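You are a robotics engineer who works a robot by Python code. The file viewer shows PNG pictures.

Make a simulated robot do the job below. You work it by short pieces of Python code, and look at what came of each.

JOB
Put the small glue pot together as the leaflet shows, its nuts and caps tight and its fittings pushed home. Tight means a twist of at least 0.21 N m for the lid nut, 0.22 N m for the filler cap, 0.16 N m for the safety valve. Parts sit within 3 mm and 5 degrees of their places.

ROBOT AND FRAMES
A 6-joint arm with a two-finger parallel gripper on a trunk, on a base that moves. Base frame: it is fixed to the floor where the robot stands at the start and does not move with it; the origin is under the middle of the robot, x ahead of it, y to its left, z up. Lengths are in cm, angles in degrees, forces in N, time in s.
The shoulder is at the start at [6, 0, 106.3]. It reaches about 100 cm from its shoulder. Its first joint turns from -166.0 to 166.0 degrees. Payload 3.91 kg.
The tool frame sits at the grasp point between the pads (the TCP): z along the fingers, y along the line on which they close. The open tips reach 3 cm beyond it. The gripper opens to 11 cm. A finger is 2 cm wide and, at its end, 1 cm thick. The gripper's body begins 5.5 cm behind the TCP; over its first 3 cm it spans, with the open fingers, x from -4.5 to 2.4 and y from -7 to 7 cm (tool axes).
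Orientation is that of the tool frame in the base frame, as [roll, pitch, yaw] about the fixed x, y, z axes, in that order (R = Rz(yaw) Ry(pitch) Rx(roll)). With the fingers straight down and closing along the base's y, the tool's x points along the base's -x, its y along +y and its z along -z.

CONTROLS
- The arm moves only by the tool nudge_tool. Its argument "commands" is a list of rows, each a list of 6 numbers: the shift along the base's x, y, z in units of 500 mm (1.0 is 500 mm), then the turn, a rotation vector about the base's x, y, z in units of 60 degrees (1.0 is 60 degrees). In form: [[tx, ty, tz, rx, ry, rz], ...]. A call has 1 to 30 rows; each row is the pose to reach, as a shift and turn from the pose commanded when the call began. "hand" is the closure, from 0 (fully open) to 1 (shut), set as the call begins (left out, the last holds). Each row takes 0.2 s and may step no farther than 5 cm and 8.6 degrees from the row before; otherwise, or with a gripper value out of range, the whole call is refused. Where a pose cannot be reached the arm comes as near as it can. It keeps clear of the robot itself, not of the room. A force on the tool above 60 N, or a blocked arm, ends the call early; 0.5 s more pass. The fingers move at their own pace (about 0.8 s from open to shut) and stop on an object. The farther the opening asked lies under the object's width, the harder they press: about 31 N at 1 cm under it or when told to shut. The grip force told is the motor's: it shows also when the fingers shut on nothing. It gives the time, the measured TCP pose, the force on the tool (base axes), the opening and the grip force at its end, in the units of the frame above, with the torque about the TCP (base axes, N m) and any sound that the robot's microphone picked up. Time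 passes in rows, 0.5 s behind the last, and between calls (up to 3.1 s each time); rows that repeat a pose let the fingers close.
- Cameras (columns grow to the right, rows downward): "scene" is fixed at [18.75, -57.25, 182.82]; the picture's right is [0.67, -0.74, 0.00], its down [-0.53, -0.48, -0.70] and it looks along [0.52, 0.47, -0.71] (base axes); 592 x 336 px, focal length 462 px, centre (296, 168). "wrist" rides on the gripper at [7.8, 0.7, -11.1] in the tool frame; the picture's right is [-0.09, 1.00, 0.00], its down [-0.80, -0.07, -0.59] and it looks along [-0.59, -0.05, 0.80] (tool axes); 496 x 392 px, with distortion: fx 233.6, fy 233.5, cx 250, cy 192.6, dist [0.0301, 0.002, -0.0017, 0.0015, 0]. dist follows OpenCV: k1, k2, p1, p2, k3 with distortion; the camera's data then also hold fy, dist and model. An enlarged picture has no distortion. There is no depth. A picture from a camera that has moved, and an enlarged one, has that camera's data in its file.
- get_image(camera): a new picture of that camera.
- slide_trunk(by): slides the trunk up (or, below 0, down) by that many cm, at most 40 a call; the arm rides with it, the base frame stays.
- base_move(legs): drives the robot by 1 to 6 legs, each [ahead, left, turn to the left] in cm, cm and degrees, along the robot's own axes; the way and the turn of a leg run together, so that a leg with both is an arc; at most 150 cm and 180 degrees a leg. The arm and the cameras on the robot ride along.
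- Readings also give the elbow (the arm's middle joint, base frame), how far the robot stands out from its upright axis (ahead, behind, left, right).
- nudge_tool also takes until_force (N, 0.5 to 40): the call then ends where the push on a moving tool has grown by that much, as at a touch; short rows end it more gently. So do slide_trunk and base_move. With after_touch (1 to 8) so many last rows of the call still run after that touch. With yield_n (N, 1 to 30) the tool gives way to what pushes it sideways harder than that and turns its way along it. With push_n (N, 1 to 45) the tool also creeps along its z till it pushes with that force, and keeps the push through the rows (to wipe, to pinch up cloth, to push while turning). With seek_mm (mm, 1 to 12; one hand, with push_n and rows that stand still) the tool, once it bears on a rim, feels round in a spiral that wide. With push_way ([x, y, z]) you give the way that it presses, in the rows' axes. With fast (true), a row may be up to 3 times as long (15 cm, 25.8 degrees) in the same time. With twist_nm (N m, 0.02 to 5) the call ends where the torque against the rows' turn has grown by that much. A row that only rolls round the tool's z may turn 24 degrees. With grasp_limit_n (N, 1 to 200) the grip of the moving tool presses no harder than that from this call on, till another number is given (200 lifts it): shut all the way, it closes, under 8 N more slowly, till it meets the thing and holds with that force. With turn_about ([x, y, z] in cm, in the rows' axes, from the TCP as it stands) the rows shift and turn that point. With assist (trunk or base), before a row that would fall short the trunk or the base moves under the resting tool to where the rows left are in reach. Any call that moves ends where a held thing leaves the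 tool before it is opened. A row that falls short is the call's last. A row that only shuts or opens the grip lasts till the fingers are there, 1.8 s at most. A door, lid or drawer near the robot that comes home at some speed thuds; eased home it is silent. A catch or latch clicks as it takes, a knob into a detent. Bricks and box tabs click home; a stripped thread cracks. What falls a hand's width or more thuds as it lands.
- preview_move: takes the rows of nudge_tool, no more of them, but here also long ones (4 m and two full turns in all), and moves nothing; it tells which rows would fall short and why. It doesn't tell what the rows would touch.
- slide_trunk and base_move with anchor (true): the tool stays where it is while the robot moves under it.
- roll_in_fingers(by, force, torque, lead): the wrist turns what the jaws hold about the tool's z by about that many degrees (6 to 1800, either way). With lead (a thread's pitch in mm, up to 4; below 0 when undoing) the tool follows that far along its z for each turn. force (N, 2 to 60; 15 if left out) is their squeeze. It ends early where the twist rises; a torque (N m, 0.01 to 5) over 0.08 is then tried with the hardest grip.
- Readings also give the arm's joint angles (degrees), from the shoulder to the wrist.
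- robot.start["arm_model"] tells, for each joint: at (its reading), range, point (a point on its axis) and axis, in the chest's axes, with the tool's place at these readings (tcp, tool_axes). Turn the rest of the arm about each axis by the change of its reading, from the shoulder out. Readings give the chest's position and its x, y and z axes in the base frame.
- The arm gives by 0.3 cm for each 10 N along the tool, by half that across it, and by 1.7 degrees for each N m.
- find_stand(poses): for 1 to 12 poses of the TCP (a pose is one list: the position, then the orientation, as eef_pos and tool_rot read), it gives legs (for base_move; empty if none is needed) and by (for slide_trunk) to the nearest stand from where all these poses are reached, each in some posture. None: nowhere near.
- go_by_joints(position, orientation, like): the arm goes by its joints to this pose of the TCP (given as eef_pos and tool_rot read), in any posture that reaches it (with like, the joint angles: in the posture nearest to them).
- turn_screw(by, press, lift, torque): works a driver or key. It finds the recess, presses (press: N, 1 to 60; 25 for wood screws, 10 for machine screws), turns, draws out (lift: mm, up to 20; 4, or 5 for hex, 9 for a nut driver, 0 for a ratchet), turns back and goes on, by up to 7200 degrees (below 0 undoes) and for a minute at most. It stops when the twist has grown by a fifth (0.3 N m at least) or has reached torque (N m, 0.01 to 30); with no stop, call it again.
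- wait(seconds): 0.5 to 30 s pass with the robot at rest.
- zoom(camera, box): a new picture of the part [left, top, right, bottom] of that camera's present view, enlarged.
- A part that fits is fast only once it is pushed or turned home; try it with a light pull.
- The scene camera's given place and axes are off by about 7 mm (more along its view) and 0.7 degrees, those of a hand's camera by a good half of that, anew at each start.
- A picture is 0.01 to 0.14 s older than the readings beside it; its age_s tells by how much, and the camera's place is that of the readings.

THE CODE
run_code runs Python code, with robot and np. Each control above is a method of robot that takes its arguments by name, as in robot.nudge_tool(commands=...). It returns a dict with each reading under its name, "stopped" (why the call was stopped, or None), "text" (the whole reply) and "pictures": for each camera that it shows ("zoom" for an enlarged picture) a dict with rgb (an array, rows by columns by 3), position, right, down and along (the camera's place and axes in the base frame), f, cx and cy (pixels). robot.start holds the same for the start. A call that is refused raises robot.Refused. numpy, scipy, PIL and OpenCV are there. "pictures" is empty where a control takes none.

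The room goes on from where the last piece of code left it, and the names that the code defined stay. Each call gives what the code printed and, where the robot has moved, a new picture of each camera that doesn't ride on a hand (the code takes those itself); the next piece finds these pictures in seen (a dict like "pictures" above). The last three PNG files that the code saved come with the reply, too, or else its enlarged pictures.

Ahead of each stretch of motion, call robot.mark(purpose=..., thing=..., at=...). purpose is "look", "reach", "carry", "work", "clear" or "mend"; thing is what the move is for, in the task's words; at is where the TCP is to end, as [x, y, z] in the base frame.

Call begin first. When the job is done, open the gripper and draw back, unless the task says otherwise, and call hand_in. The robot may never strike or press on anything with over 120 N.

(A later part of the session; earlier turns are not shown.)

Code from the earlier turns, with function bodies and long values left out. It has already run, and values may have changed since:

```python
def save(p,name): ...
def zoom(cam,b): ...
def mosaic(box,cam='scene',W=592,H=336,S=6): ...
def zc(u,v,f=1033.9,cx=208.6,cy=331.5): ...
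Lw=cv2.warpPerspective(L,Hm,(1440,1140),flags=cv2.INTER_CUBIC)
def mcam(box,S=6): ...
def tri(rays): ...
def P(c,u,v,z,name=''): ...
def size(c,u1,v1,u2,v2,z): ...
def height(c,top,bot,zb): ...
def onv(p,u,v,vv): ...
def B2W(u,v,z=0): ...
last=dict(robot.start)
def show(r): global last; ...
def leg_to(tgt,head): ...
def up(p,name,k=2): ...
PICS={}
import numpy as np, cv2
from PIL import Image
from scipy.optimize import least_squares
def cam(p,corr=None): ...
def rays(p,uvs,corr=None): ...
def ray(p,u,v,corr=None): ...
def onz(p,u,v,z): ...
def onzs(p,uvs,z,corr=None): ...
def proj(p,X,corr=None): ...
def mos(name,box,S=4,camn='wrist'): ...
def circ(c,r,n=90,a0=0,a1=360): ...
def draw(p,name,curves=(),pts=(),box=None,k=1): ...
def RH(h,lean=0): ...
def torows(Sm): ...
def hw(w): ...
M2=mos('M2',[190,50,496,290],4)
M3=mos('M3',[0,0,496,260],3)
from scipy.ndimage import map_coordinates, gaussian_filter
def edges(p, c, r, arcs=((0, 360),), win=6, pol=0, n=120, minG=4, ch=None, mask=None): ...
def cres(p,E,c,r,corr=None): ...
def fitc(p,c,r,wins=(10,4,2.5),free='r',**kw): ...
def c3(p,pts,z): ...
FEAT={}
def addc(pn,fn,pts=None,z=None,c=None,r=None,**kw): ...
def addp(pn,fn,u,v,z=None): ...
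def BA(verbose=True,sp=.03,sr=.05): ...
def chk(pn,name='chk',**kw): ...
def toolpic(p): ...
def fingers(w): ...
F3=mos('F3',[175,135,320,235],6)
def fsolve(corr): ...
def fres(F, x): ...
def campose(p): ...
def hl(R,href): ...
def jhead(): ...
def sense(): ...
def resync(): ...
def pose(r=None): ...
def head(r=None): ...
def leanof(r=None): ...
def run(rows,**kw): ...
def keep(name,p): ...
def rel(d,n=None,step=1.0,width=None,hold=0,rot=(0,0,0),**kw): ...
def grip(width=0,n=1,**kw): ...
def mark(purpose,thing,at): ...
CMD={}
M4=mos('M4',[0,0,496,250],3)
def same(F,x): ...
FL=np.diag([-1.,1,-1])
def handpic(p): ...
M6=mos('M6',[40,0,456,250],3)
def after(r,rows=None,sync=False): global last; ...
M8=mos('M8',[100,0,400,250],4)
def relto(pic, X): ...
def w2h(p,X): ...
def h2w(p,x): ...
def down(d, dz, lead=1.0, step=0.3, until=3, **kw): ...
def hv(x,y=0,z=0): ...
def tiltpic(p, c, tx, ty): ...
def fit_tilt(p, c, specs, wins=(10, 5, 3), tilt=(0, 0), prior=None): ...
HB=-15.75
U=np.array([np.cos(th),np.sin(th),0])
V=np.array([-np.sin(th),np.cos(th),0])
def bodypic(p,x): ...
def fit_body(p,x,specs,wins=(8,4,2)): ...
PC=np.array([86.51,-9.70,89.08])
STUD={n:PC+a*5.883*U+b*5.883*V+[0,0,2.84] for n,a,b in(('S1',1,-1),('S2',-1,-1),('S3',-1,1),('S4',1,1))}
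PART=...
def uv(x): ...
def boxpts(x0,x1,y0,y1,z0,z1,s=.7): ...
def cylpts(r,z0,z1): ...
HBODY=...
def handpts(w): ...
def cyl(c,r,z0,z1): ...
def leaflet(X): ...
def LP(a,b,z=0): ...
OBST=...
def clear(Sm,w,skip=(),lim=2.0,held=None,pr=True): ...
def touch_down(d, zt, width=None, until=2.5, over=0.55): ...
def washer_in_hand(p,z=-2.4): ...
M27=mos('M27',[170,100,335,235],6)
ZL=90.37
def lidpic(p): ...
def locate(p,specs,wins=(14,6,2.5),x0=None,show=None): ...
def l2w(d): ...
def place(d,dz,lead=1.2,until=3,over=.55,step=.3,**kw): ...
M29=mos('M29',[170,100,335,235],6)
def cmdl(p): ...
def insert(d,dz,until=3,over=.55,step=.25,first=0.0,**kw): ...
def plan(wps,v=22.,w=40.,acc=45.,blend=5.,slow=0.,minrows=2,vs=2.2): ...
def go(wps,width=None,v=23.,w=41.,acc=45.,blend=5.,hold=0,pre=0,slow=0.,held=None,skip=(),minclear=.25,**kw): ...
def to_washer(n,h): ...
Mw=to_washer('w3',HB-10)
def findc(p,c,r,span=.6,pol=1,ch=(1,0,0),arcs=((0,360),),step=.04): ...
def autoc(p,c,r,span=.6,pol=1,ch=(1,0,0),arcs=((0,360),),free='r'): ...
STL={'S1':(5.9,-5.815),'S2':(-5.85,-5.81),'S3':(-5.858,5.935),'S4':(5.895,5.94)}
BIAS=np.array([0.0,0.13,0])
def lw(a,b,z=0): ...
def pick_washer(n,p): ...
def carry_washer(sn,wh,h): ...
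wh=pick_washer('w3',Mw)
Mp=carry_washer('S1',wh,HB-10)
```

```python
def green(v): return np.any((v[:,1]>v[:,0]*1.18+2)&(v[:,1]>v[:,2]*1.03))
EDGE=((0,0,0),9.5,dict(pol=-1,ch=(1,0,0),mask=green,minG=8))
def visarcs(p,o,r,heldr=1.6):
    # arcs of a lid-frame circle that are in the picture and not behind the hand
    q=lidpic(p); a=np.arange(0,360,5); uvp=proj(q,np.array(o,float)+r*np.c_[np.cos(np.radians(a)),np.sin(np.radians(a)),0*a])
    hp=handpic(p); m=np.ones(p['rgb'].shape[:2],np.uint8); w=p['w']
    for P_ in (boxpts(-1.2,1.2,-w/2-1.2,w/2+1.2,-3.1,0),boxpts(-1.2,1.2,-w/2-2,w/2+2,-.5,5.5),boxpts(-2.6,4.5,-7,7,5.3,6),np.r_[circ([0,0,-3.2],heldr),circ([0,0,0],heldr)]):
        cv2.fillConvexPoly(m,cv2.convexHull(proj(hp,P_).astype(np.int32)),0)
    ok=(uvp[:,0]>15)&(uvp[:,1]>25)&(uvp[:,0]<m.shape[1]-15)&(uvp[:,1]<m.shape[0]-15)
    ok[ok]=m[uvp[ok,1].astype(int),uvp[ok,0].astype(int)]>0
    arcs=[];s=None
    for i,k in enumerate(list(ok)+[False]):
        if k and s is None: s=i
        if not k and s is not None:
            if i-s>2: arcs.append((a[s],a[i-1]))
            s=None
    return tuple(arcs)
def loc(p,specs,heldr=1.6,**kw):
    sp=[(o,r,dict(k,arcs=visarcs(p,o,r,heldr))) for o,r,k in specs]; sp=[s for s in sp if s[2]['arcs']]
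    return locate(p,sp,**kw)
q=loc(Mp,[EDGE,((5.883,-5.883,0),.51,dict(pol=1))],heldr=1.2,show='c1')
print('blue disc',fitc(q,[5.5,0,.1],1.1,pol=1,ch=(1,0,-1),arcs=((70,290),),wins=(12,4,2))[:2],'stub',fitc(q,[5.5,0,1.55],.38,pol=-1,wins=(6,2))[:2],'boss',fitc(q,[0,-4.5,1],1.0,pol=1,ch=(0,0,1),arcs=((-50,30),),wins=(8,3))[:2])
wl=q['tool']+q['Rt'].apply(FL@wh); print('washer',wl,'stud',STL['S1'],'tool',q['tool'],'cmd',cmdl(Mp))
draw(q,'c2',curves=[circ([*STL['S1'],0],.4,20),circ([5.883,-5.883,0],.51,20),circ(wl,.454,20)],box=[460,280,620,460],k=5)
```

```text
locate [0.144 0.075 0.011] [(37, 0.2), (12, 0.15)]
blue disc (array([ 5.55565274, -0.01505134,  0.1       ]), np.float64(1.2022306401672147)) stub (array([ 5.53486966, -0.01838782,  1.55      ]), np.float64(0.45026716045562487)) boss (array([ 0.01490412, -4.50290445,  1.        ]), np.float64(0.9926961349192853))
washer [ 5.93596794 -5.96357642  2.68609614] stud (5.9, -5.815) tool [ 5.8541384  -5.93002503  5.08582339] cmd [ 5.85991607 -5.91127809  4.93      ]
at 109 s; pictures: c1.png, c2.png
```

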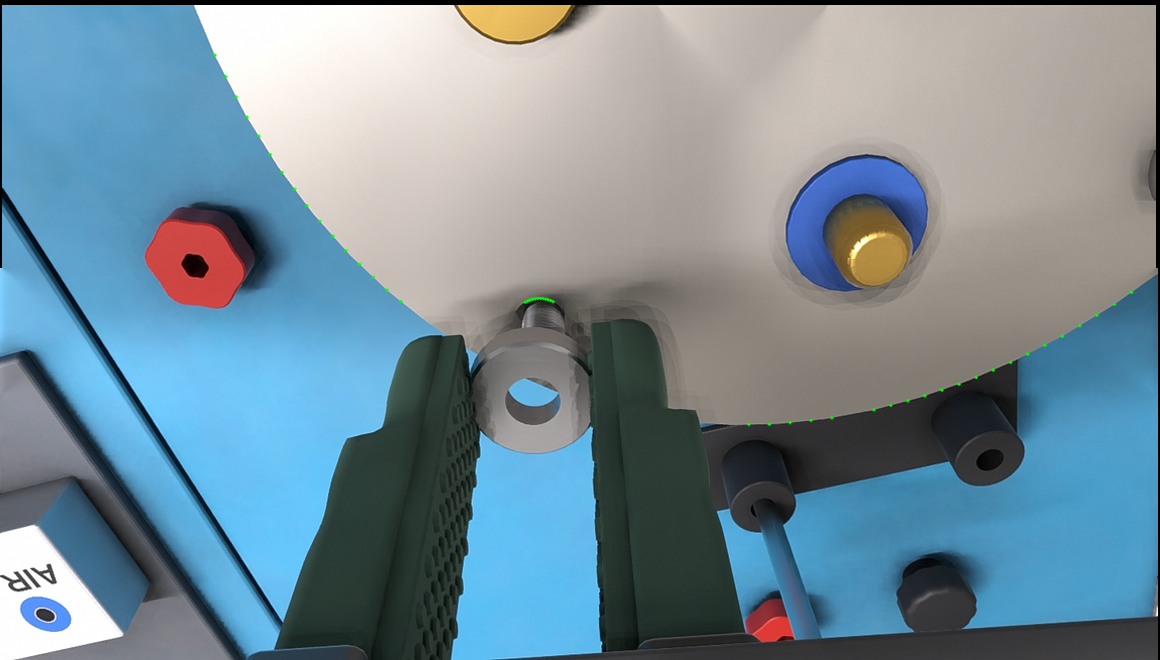

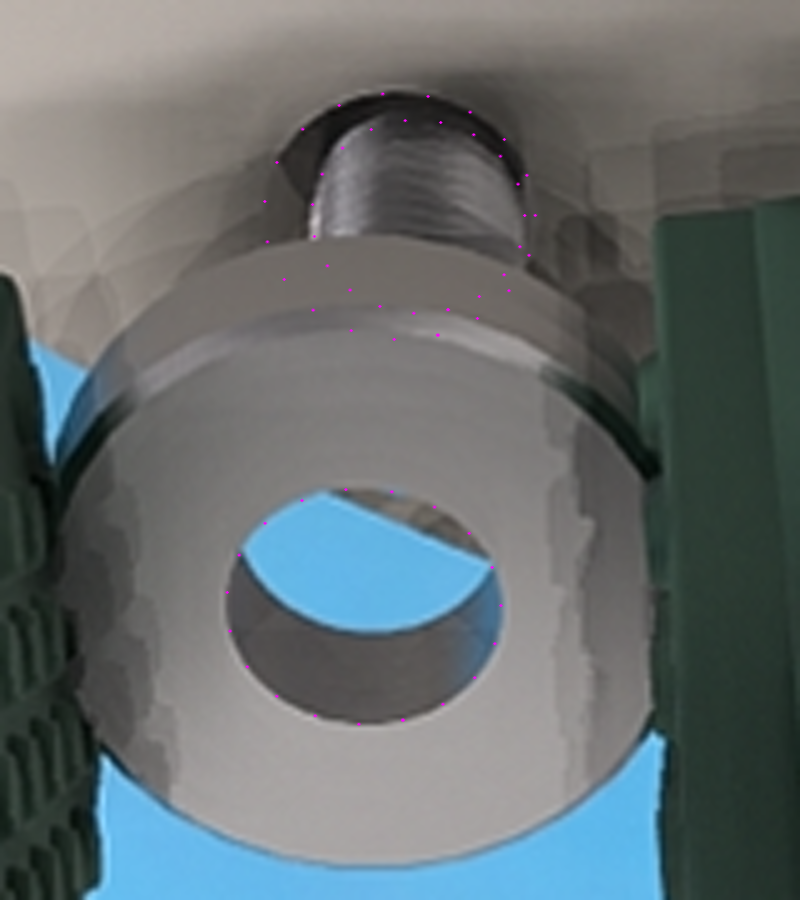

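```python
STL['S1']=(5.89,-5.825)
g=insert(l2w(np.array(STL['S1'])-wl[:2]),q['tool'][2]-3.0,first=.12)
Mq=mos('Mq',[110,70,400,235],4)
q2=loc(Mq,[EDGE,((5.55,-.015,.1),1.2,dict(pol=1,ch=(1,0,-1)))],heldr=1.2); print(q2['tool'],q2['tool']-cmdl(Mq))
```

```text
t 110.6 cmd [ 90.54 -16.83  94.78] cam [ 90.62 -16.79  94.77] read [90.41, -16.87, 94.78] h,lean,roll [-26.08   0.23  -0.09] | F [-1.0, -1.0, -0.3] M [0.01, 0.04, 0.0] w 1.91 g 30.8 j7 13.1
   > stopped in row 5: the force on the tool changed by as much as was asked; the commanded pose now lies on the row's line, as far along as the tool got
went down 0.52 of 2.09
locate [-0.051  0.001  0.056] [(32, 0.16), (52, 0.22)]
[ 5.83163499 -5.71016575  4.45875199] [0.01768687 0.06253592 0.05273968]
at 111 s; pictures: scene, Mq.png
```

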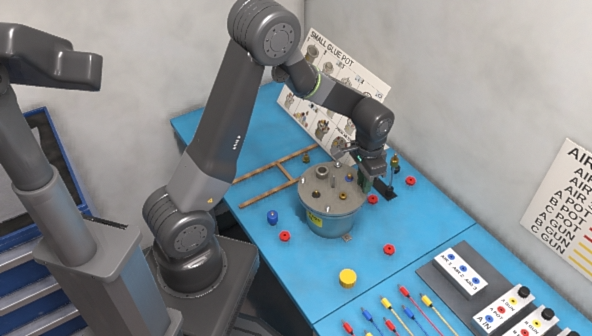

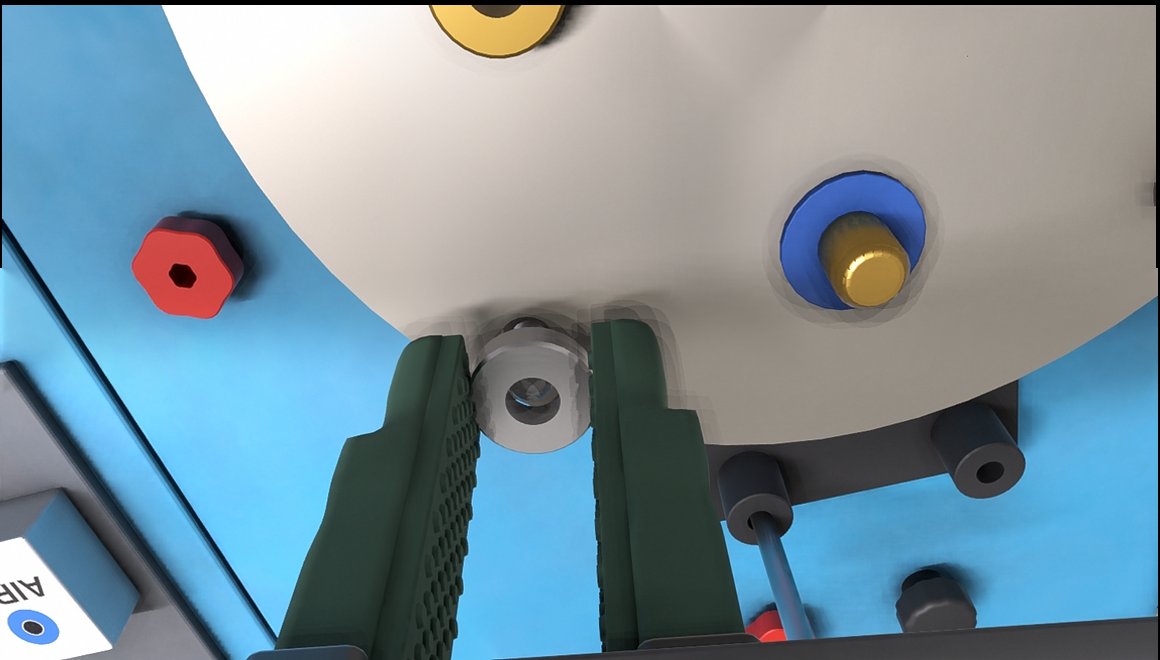

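```python
g=insert(l2w([-0.015,-0.055]),q2['tool'][2]-3.0,until=8)
M30=mos('M30',[205,135,288,200],6)
```

```text
t 113.6 cmd [ 90.51 -16.88  93.34] cam [ 90.5  -16.87  93.36] read [90.49, -16.82, 93.29] h,lean,roll [-26.08   0.15  -0.11] | F [-0.5, 0.2, 1.0] M [0.0, 0.02, -0.02] w 1.91 g 30.7 j7 13.0
   > stopped in row 11: the force on the tool changed by as much as was asked; the commanded pose now lies on the row's line, as far along as the tool got
went down 1.44 of 1.46
at 114 s; pictures: scene, M30.png
```

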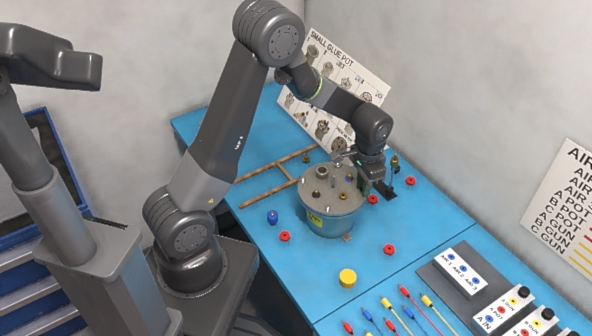

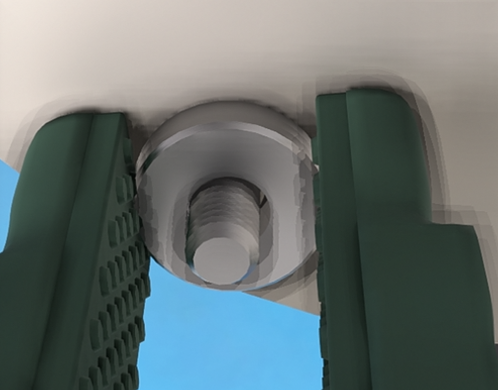

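```python
Mw=to_washer('w2',HB+5)
wh=pick_washer('w2',Mw)
BIAS=np.array([0.0,0.07,0])
Mp=carry_washer('S3',wh,HB+5)
BLUE=((5.55,-.015,.1),1.2,dict(pol=1,ch=(1,0,-1)))
NECK=((0,5.2,2),1.237,dict(pol=1)); BOSS=((0,-4.5,1),.45,dict(pol=1))
def HOLE(sn): return ((*(np.sign(STL[sn])*5.883),0),.51,dict(pol=1))
def aim_washer(sn,specs):
    q=loc(Mp,specs,heldr=1.2,show='c1')
    wl=q['tool']+q['Rt'].apply(FL@wh); print('washer',wl,'stud',STL[sn],'tool-cmd',q['tool']-cmdl(Mp))
    draw(q,'c2',curves=[circ([*STL[sn],0],.4,20),circ(HOLE(sn)[0],.51,20),circ(wl,.454,20)],box=[460,280,620,460],k=5)
    return q,wl
q,wl=aim_washer('S3',[EDGE,HOLE('S3'),NECK])
```

```text
clear {('fing', 'lid'): (0.25, [90.5, -16.9, 93.6]), ('fing', 'S1'): (1.16, [90.5, -16.9, 93.6])}
t 119.4 cmd [88.94 46.57 81.3 ] cam [89.03 46.56 81.14] read [88.91, 46.55, 81.24] h,lean,roll [-11.16   0.03  -0.06] | F [-0.6, -0.2, -0.1] M [0.0, -0.02, 0.0] w 3.15 g 0.0 j7 63.8
circle [88.932 46.573 76.65 ] 0.453 120 0.06
t 121.7 cmd [88.84 46.58 79.02] cam [88.92 46.57 79.02] read [88.78, 46.6, 79.0] h,lean,roll [-11.2   -0.07  -0.09] | F [-1.1, 0.1, 0.0] M [0.04, -0.01, -0.03] w 3.15 g 0.1 j7 63.8
   > stopped in row 9: the force on the tool changed by as much as was asked; the commanded pose now lies on the row's line, as far along as the tool got
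t 122.5 cmd [88.84 46.58 79.02] cam [88.92 46.57 79.03] read [88.79, 46.6, 79.01] h,lean,roll [-11.2   -0.08  -0.17] | F [-0.3, -0.4, 0.8] M [-0.01, 0.05, -0.02] w 2.05 g 30.7 j7 63.9
   > mean force: [0.0, 0.09, 0.58]
circle [ 0.05  -0.015 -2.4  ] 0.455 120 0.07
clear {('fing', 'S3'): (0.73, [82.4, -2.4, 95.3])}
t 127.4 cmd [82.44 -2.44 95.3 ] cam [82.35 -2.26 95.29] read [82.34, -2.41, 95.22] h,lean,roll [-11.09  -0.09  -0.04] | F [0.0, 0.6, 0.4] M [0.01, -0.02, 0.02] w 2.05 g 31.1 j7 17.1
locate [ 0.052 -0.001  0.084] [(33, 0.17)]
washer [-5.9216751   6.0156768   2.60279875] stud (-5.858, 5.935) tool-cmd [-0.07907558  0.15038287  0.072861  ]
at 127 s; pictures: scene, Mp.png, c1.png, c2.png
```

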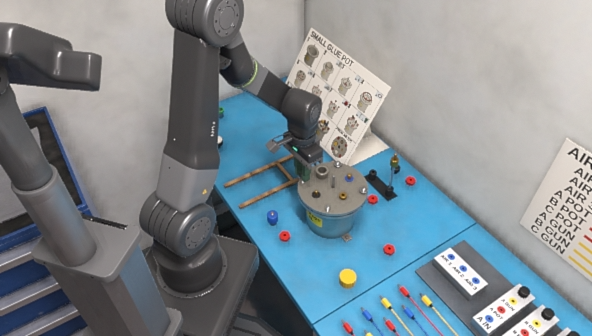

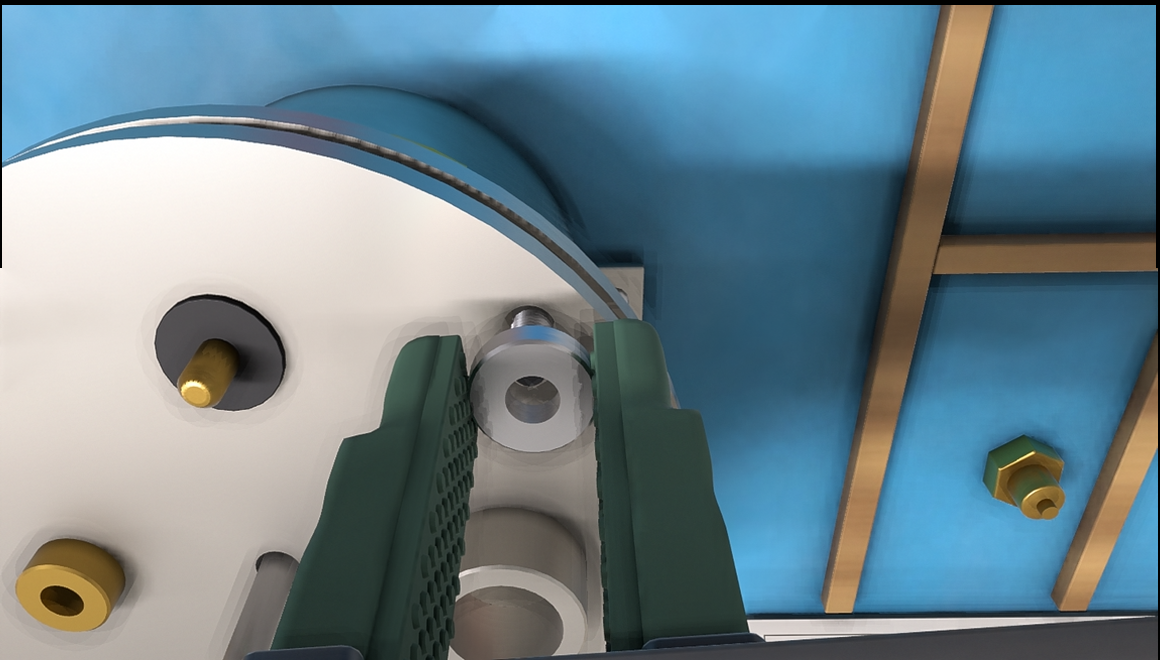

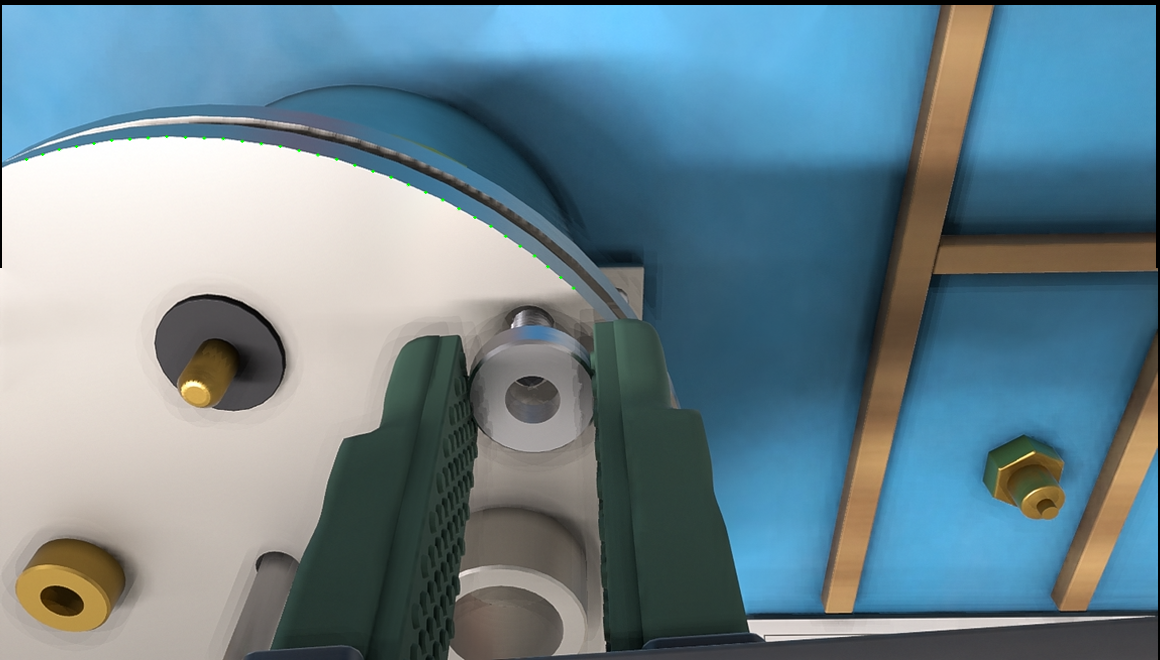

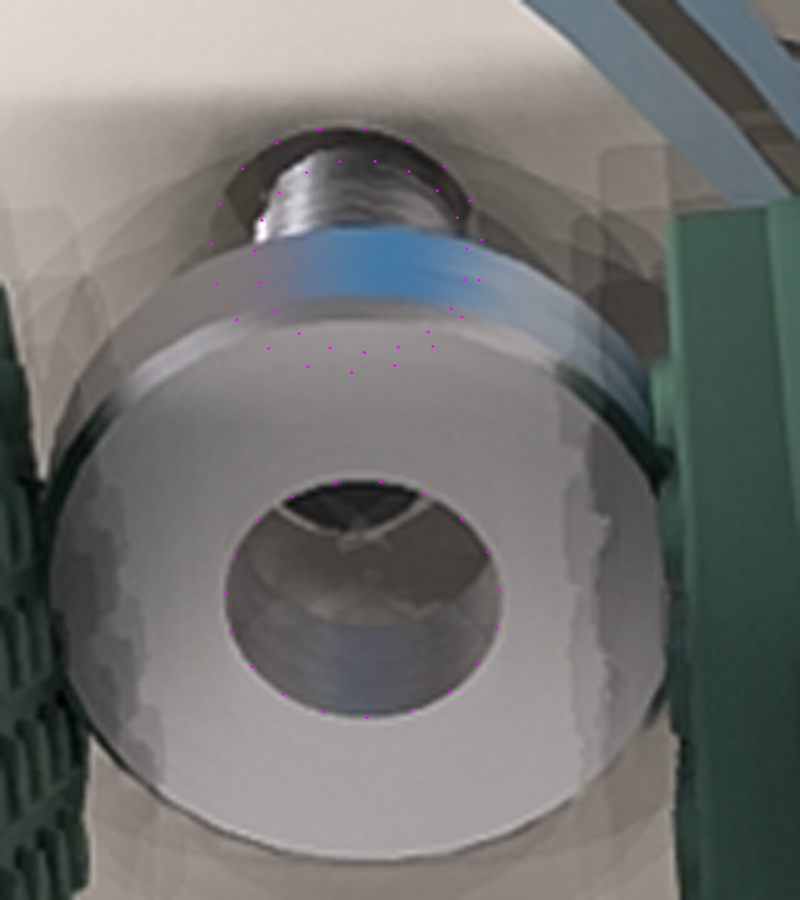

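```python
STL['S3']=(-5.885,5.935)
g=insert(l2w(np.array(STL['S3'])-wl[:2])*.7,q['tool'][2]-3.0,first=.12,until=8)
M30=mos('M30',[205,135,288,200],6)
```

```text
t 130.5 cmd [82.45 -2.5  93.35] cam [82.54 -2.44 93.37] read [82.36, -2.4, 93.31] h,lean,roll [-11.12   0.    -0.12] | F [-0.5, -0.6, 0.5] M [0.01, -0.02, 0.02] w 2.05 g 30.5 j7 17.0
   > stopped in row 12: the force on the tool changed by as much as was asked; the commanded pose now lies on the row's line, as far along as the tool got
went down 1.95 of 2.0
at 130 s; pictures: scene, M30.png
```

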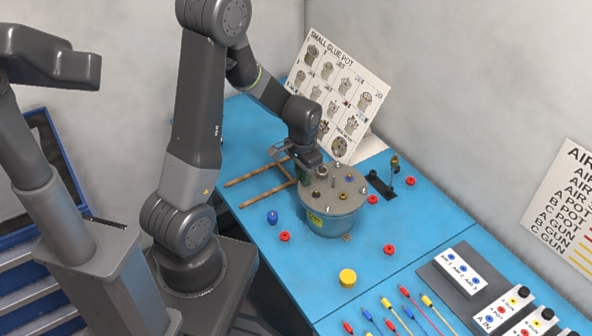

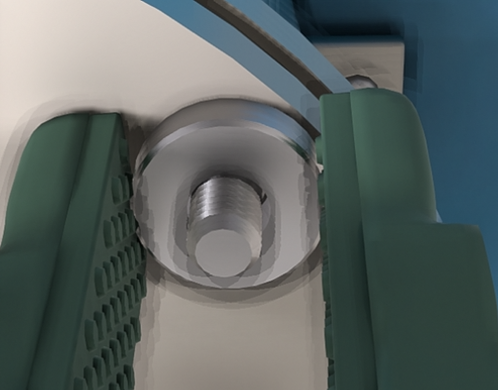

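```python
_go=go
def go(*a,**k):
    k.setdefault('minclear',.1); return _go(*a,**k)
Mw=to_washer('w1',HB+5)
wh=pick_washer('w1',Mw)
BIAS=np.array([0.0,0.09,0])
Mp=carry_washer('S2',wh,HB+5)
q,wl=aim_washer('S2',[EDGE,HOLE('S2'),BOSS])
```

```text
clear {('fing', 'lid'): (0.26, [82.4, -2.5, 93.7]), ('fing', 'S3'): (1.14, [82.4, -2.5, 94.3])}
t 136.1 cmd [89.4  51.52 81.3 ] cam [89.44 51.66 81.14] read [89.44, 51.55, 81.08] h,lean,roll [-11.08   0.02  -0.11] | F [-0.2, 0.5, -0.1] M [0.01, 0.0, -0.01] w 3.23 g 0.1 j7 66.1
circle [89.395 51.524 76.65 ] 0.456 120 0.07
t 138.5 cmd [89.35 51.38 79.  ] cam [89.29 51.54 78.97] read [89.41, 51.38, 79.06] h,lean,roll [-11.24  -0.03  -0.16] | F [-0.9, -0.3, 0.8] M [-0.02, -0.01, 0.01] w 3.23 g 0.0 j7 66.1
   > stopped in row 9: the force on the tool changed by as much as was asked; the commanded pose now lies on the row's line, as far along as the tool got
t 139.1 cmd [89.35 51.38 79.  ] cam [89.32 51.54 78.97] read [89.43, 51.37, 79.06] h,lean,roll [-11.22  -0.04  -0.21] | F [-0.4, 1.0, -0.2] M [-0.01, 0.02, -0.01] w 2.1 g 30.8 j7 66.0
   > mean force: [0.07, 0.07, 0.12]
circle [-0.118 -0.015 -2.4  ] 0.456 120 0.07
clear {('fing', 'S2'): (0.76, [79.4, -13.8, 95.3])}
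t 144.9 cmd [ 79.42 -13.8   95.3 ] cam [ 79.48 -13.64  95.44] read [79.39, -13.71, 95.34] h,lean,roll [-11.12   0.02   0.  ] | F [0.9, -0.2, 0.3] M [0.0, -0.01, 0.03] w 2.09 g 30.5 j7 -1.0
locate [0.004 0.022 0.01 ] [(44, 0.31), (32, 0.15)]
washer [-5.80633336 -5.70326381  2.68271261] stud (-5.85, -5.81) tool-cmd [0.0186279  0.19237112 0.15275235]
at 145 s; pictures: scene, Mp.png, c1.png, c2.png
```

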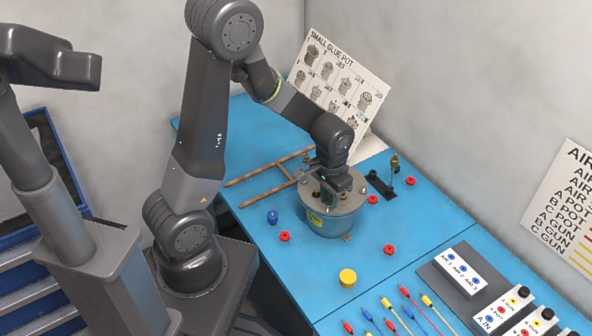

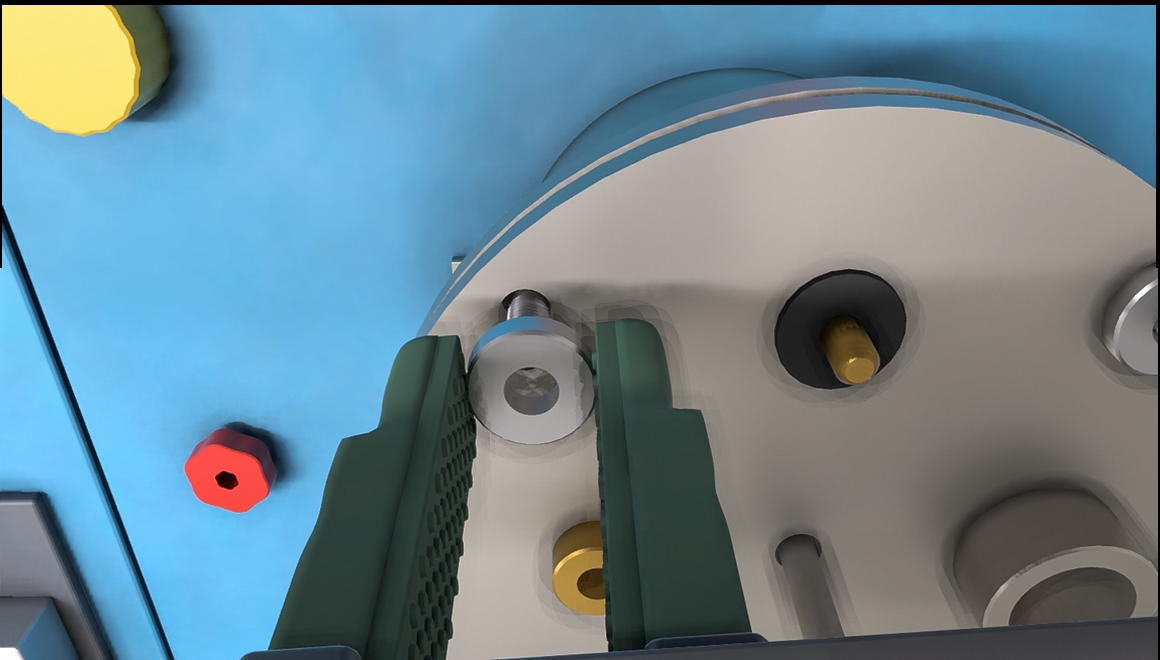

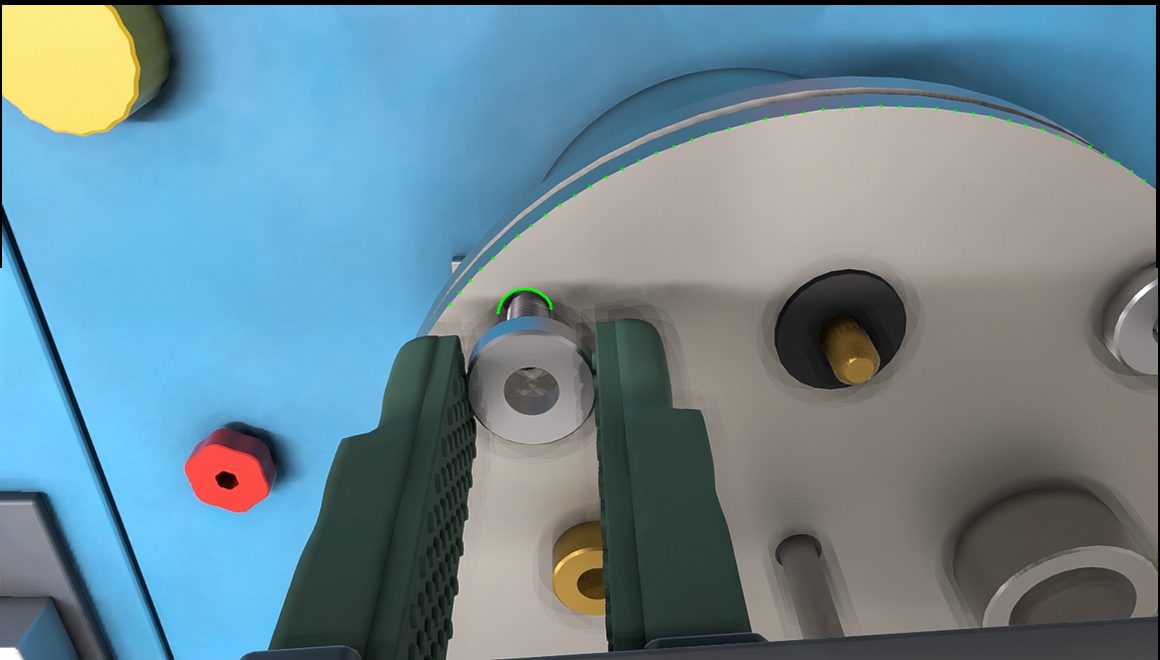

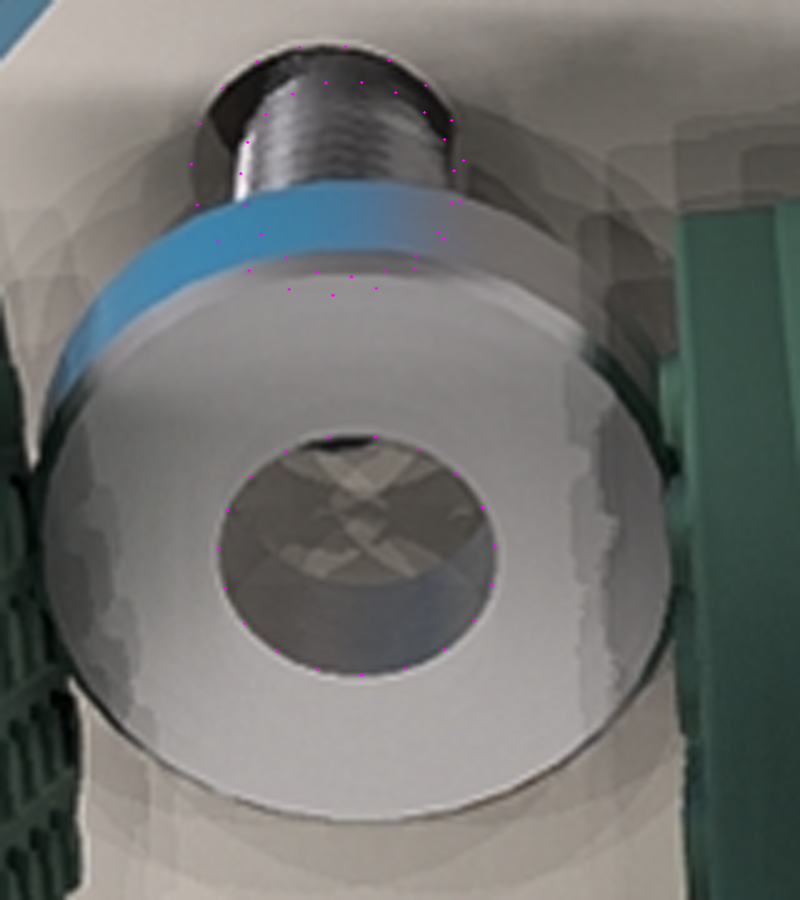

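```python
STL['S2']=(-5.88,-5.825)
g=insert(l2w(np.array(STL['S2'])-wl[:2])*.7,q['tool'][2]-3.0,first=.12,until=8)
M30=mos('M30',[205,135,288,200],6)
Image.fromarray(np.concatenate([cv2.resize(x,(500,500),interpolation=cv2.INTER_CUBIC) for x in (M8['rgb'][10:190,150:330],M29['rgb'][165:345,810:990],Lw[470:550,950:1030])],1)).save('c1.png')
```

```text
t 148.2 cmd [ 79.35 -13.87  93.32] cam [ 79.28 -13.8   93.32] read [79.24, -13.7, 93.3] h,lean,roll [-11.18   0.03   0.03] | F [1.0, -0.7, 2.4] M [-0.03, -0.04, -0.01] w 2.09 g 31.0 j7 -1.3
   > stopped in row 13: the force on the tool changed by as much as was asked; the commanded pose now lies on the row's line, as far along as the tool got
went down 1.98 of 2.08
at 148 s; pictures: scene, M30.png, c1.png
```

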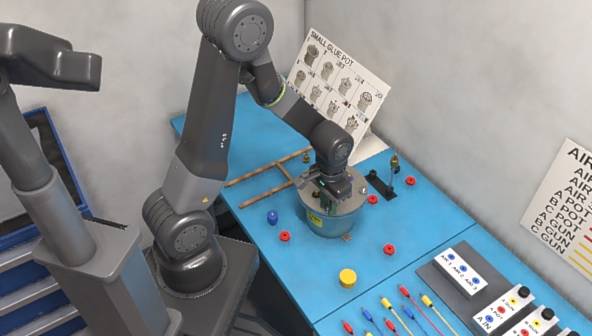

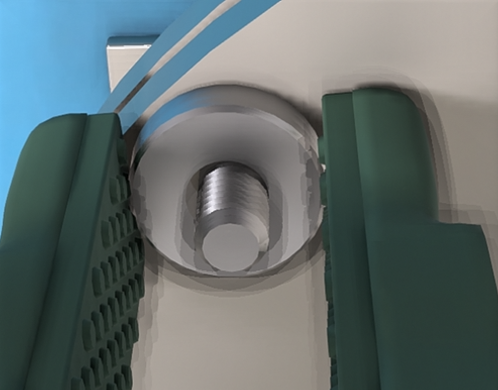

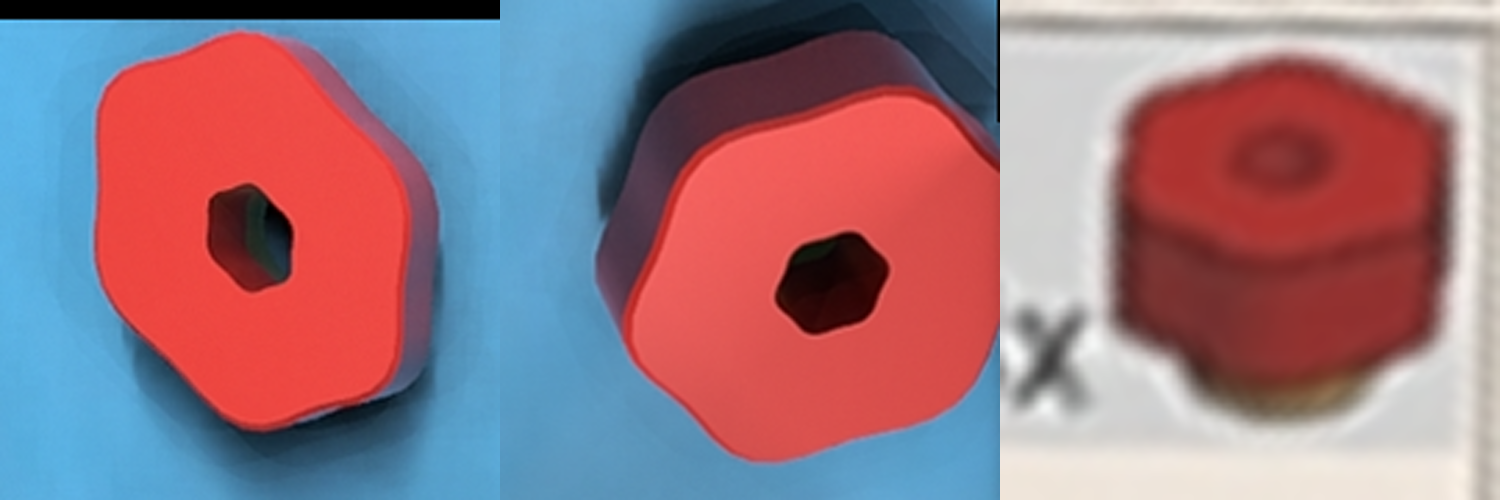

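```python
def nutfit(p,c,z=None,show=None,arcs=None):
    # centre and lobe direction of a nut's top from its six-sided hole and rim
    edges(p,c,1.); G=p['_g']; c=np.array(c,float); Rr=G[...,0]
    a=np.radians(np.arange(0,360,4)); u=np.c_[np.cos(a),np.sin(a),0*a]
    for it in range(3):
        rr=np.arange(.2,.75,.005); X=c+rr[None,:,None]*u[:,None,:]; q=proj(p,X.reshape(-1,3))
        v=map_coordinates(Rr,[q[:,1],q[:,0]],order=1).reshape(len(a),-1); g=v[:,6:]-v[:,:-6]; r=rr[3:-3][g.argmax(1)]
        A_=np.c_[np.ones(len(a)),np.cos(a),np.sin(a),np.cos(6*a),np.sin(6*a)]
        s=least_squares(lambda x:A_@x-r,[.45,0,0,0,0],loss='cauchy',f_scale=.01).x; c[:2]+=s[1:3]
    ph=np.degrees(np.arctan2(s[4],s[3]))/6
    return c,ph%60,s[0],np.hypot(s[3],s[4])
NUT={}
for n,pics in dict(nutA=(M4,M3),nutB=(M6,M2),nutC=(M29,M27,F3),nutD=(M8,M6)).items():
    o=[nutfit(p,np.r_[FEAT[n][:2],78.05]) for p in pics]
    for x in o: print(n,x[0].round(2),round(x[1],1),round(x[2],3),round(x[3],3))
    NUT[n]=dict(c=np.mean([x[0] for x in o],0),ph=o[0][1])
HBODY0=HBODY
for n in NUT:
    c=NUT[n]['c']; az=np.degrees(np.arctan2(c[1]-.25,c[0]-45.6)); row=[]
    for h in np.arange(-180,181,10):
        b=clear([np.r_[c[:2],z,h,0] for z in(79.8,82,84,86,88,91,94)],4.2,skip=(n,),lim=3,pr=False); row.append((int(h),min([x[0] for x in b.values()]+[3])))
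    print(n,'az',round(az),'lobes at',round(NUT[n]['ph'],1),[r for r in row if r[1]>0])
```

```text
nutA [ 88.15 -28.87  78.05] 50.9 0.409 0.02
nutA [ 88.07 -29.    78.05] 50.3 0.404 0.017
nutB [72.63 -4.63 78.05] 1.9 0.4 0.015
nutB [72.47 -4.62 78.05] 58.4 0.403 0.011
nutC [100.05 -15.07  78.05] 48.3 0.411 0.019
nutC [ 99.96 -15.01  78.05] 48.3 0.409 0.019
nutC [ 99.84 -15.31  78.05] 47.6 0.41 0.02
nutD [113.86 -19.51  78.05] 52.8 0.41 0.019
nutD [113.91 -19.7   78.05] 53.0 0.405 0.018
nutA az -34 lobes at 50.9 [(-180, 2.74), (-170, 2.72), (-160, 2.31), (-150, 2.19), (-140, 2.46), (-130, 2.79), (-120, 1.08), (-40, 1.52), (-30, 2.44), (-20, 2.19), (-10, 2.32), (0, 2.74), (10, 2.72), (20, 2.14), (30, 1.6), (40, 1.49), (50, 1.82), (60, 2.54), (70, 3), (80, 3), (90, 3), (100, 3), (110, 3), (120, 3), (130, 2.5), (140, 1.8), (150, 1.49), (160, 1.62), (170, 2.17), (180, 2.74)]
nutB az -10 lobes at 1.9 [(-30, 0.63), (-20, 0.86), (-10, 0.63)]
nutC az -16 lobes at 48.3 []
nutD az -16 lobes at 52.8 []
at 148 s; pictures: none, as the robot has not moved
```

```python
SH=mos('SH',[285,120,383,225],6,'scene')
def wire(x0,x1,y0,y1,z0,z1):
    o=[]
    for a in(x0,x1):
        for b in(y0,y1): o.append(np.linspace([a,b,z0],[a,b,z1],12))
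        for b in(z0,z1): o.append(np.linspace([a,y0,b],[a,y1,b],30))
    for a in(y0,y1):
        for b in(z0,z1): o.append(np.linspace([x0,a,b],[x1,a,b],15))
    return np.concatenate(o)
def hw_(p,P_): return p['tcp']+p['R'].apply(P_@FL)
draw(SH,'c1',curves=[hw_(SH,wire(-2.4,4.5,-7,7,5.5,8.5)),hw_(SH,wire(-11,-6,-1.6,3,9.8,14.5))],k=2)
Image.fromarray(cv2.resize(SH['rgb'],None,fx=2,fy=2,interpolation=cv2.INTER_CUBIC)).save('c2.png')
hp=handpic(Mp); hp0=handpic(dict(PICS['M3']))
for q_ in [(215,737),(1200,673),(1285,780)]: print(onz(hp0,*q_,5.5).round(2))
```

```text
[-2.2  -5.52  5.5 ]
[-2.19  5.49  5.5 ]
[-0.23  7.02  5.5 ]
at 148 s; pictures: SH.png, c1.png, c2.png
```

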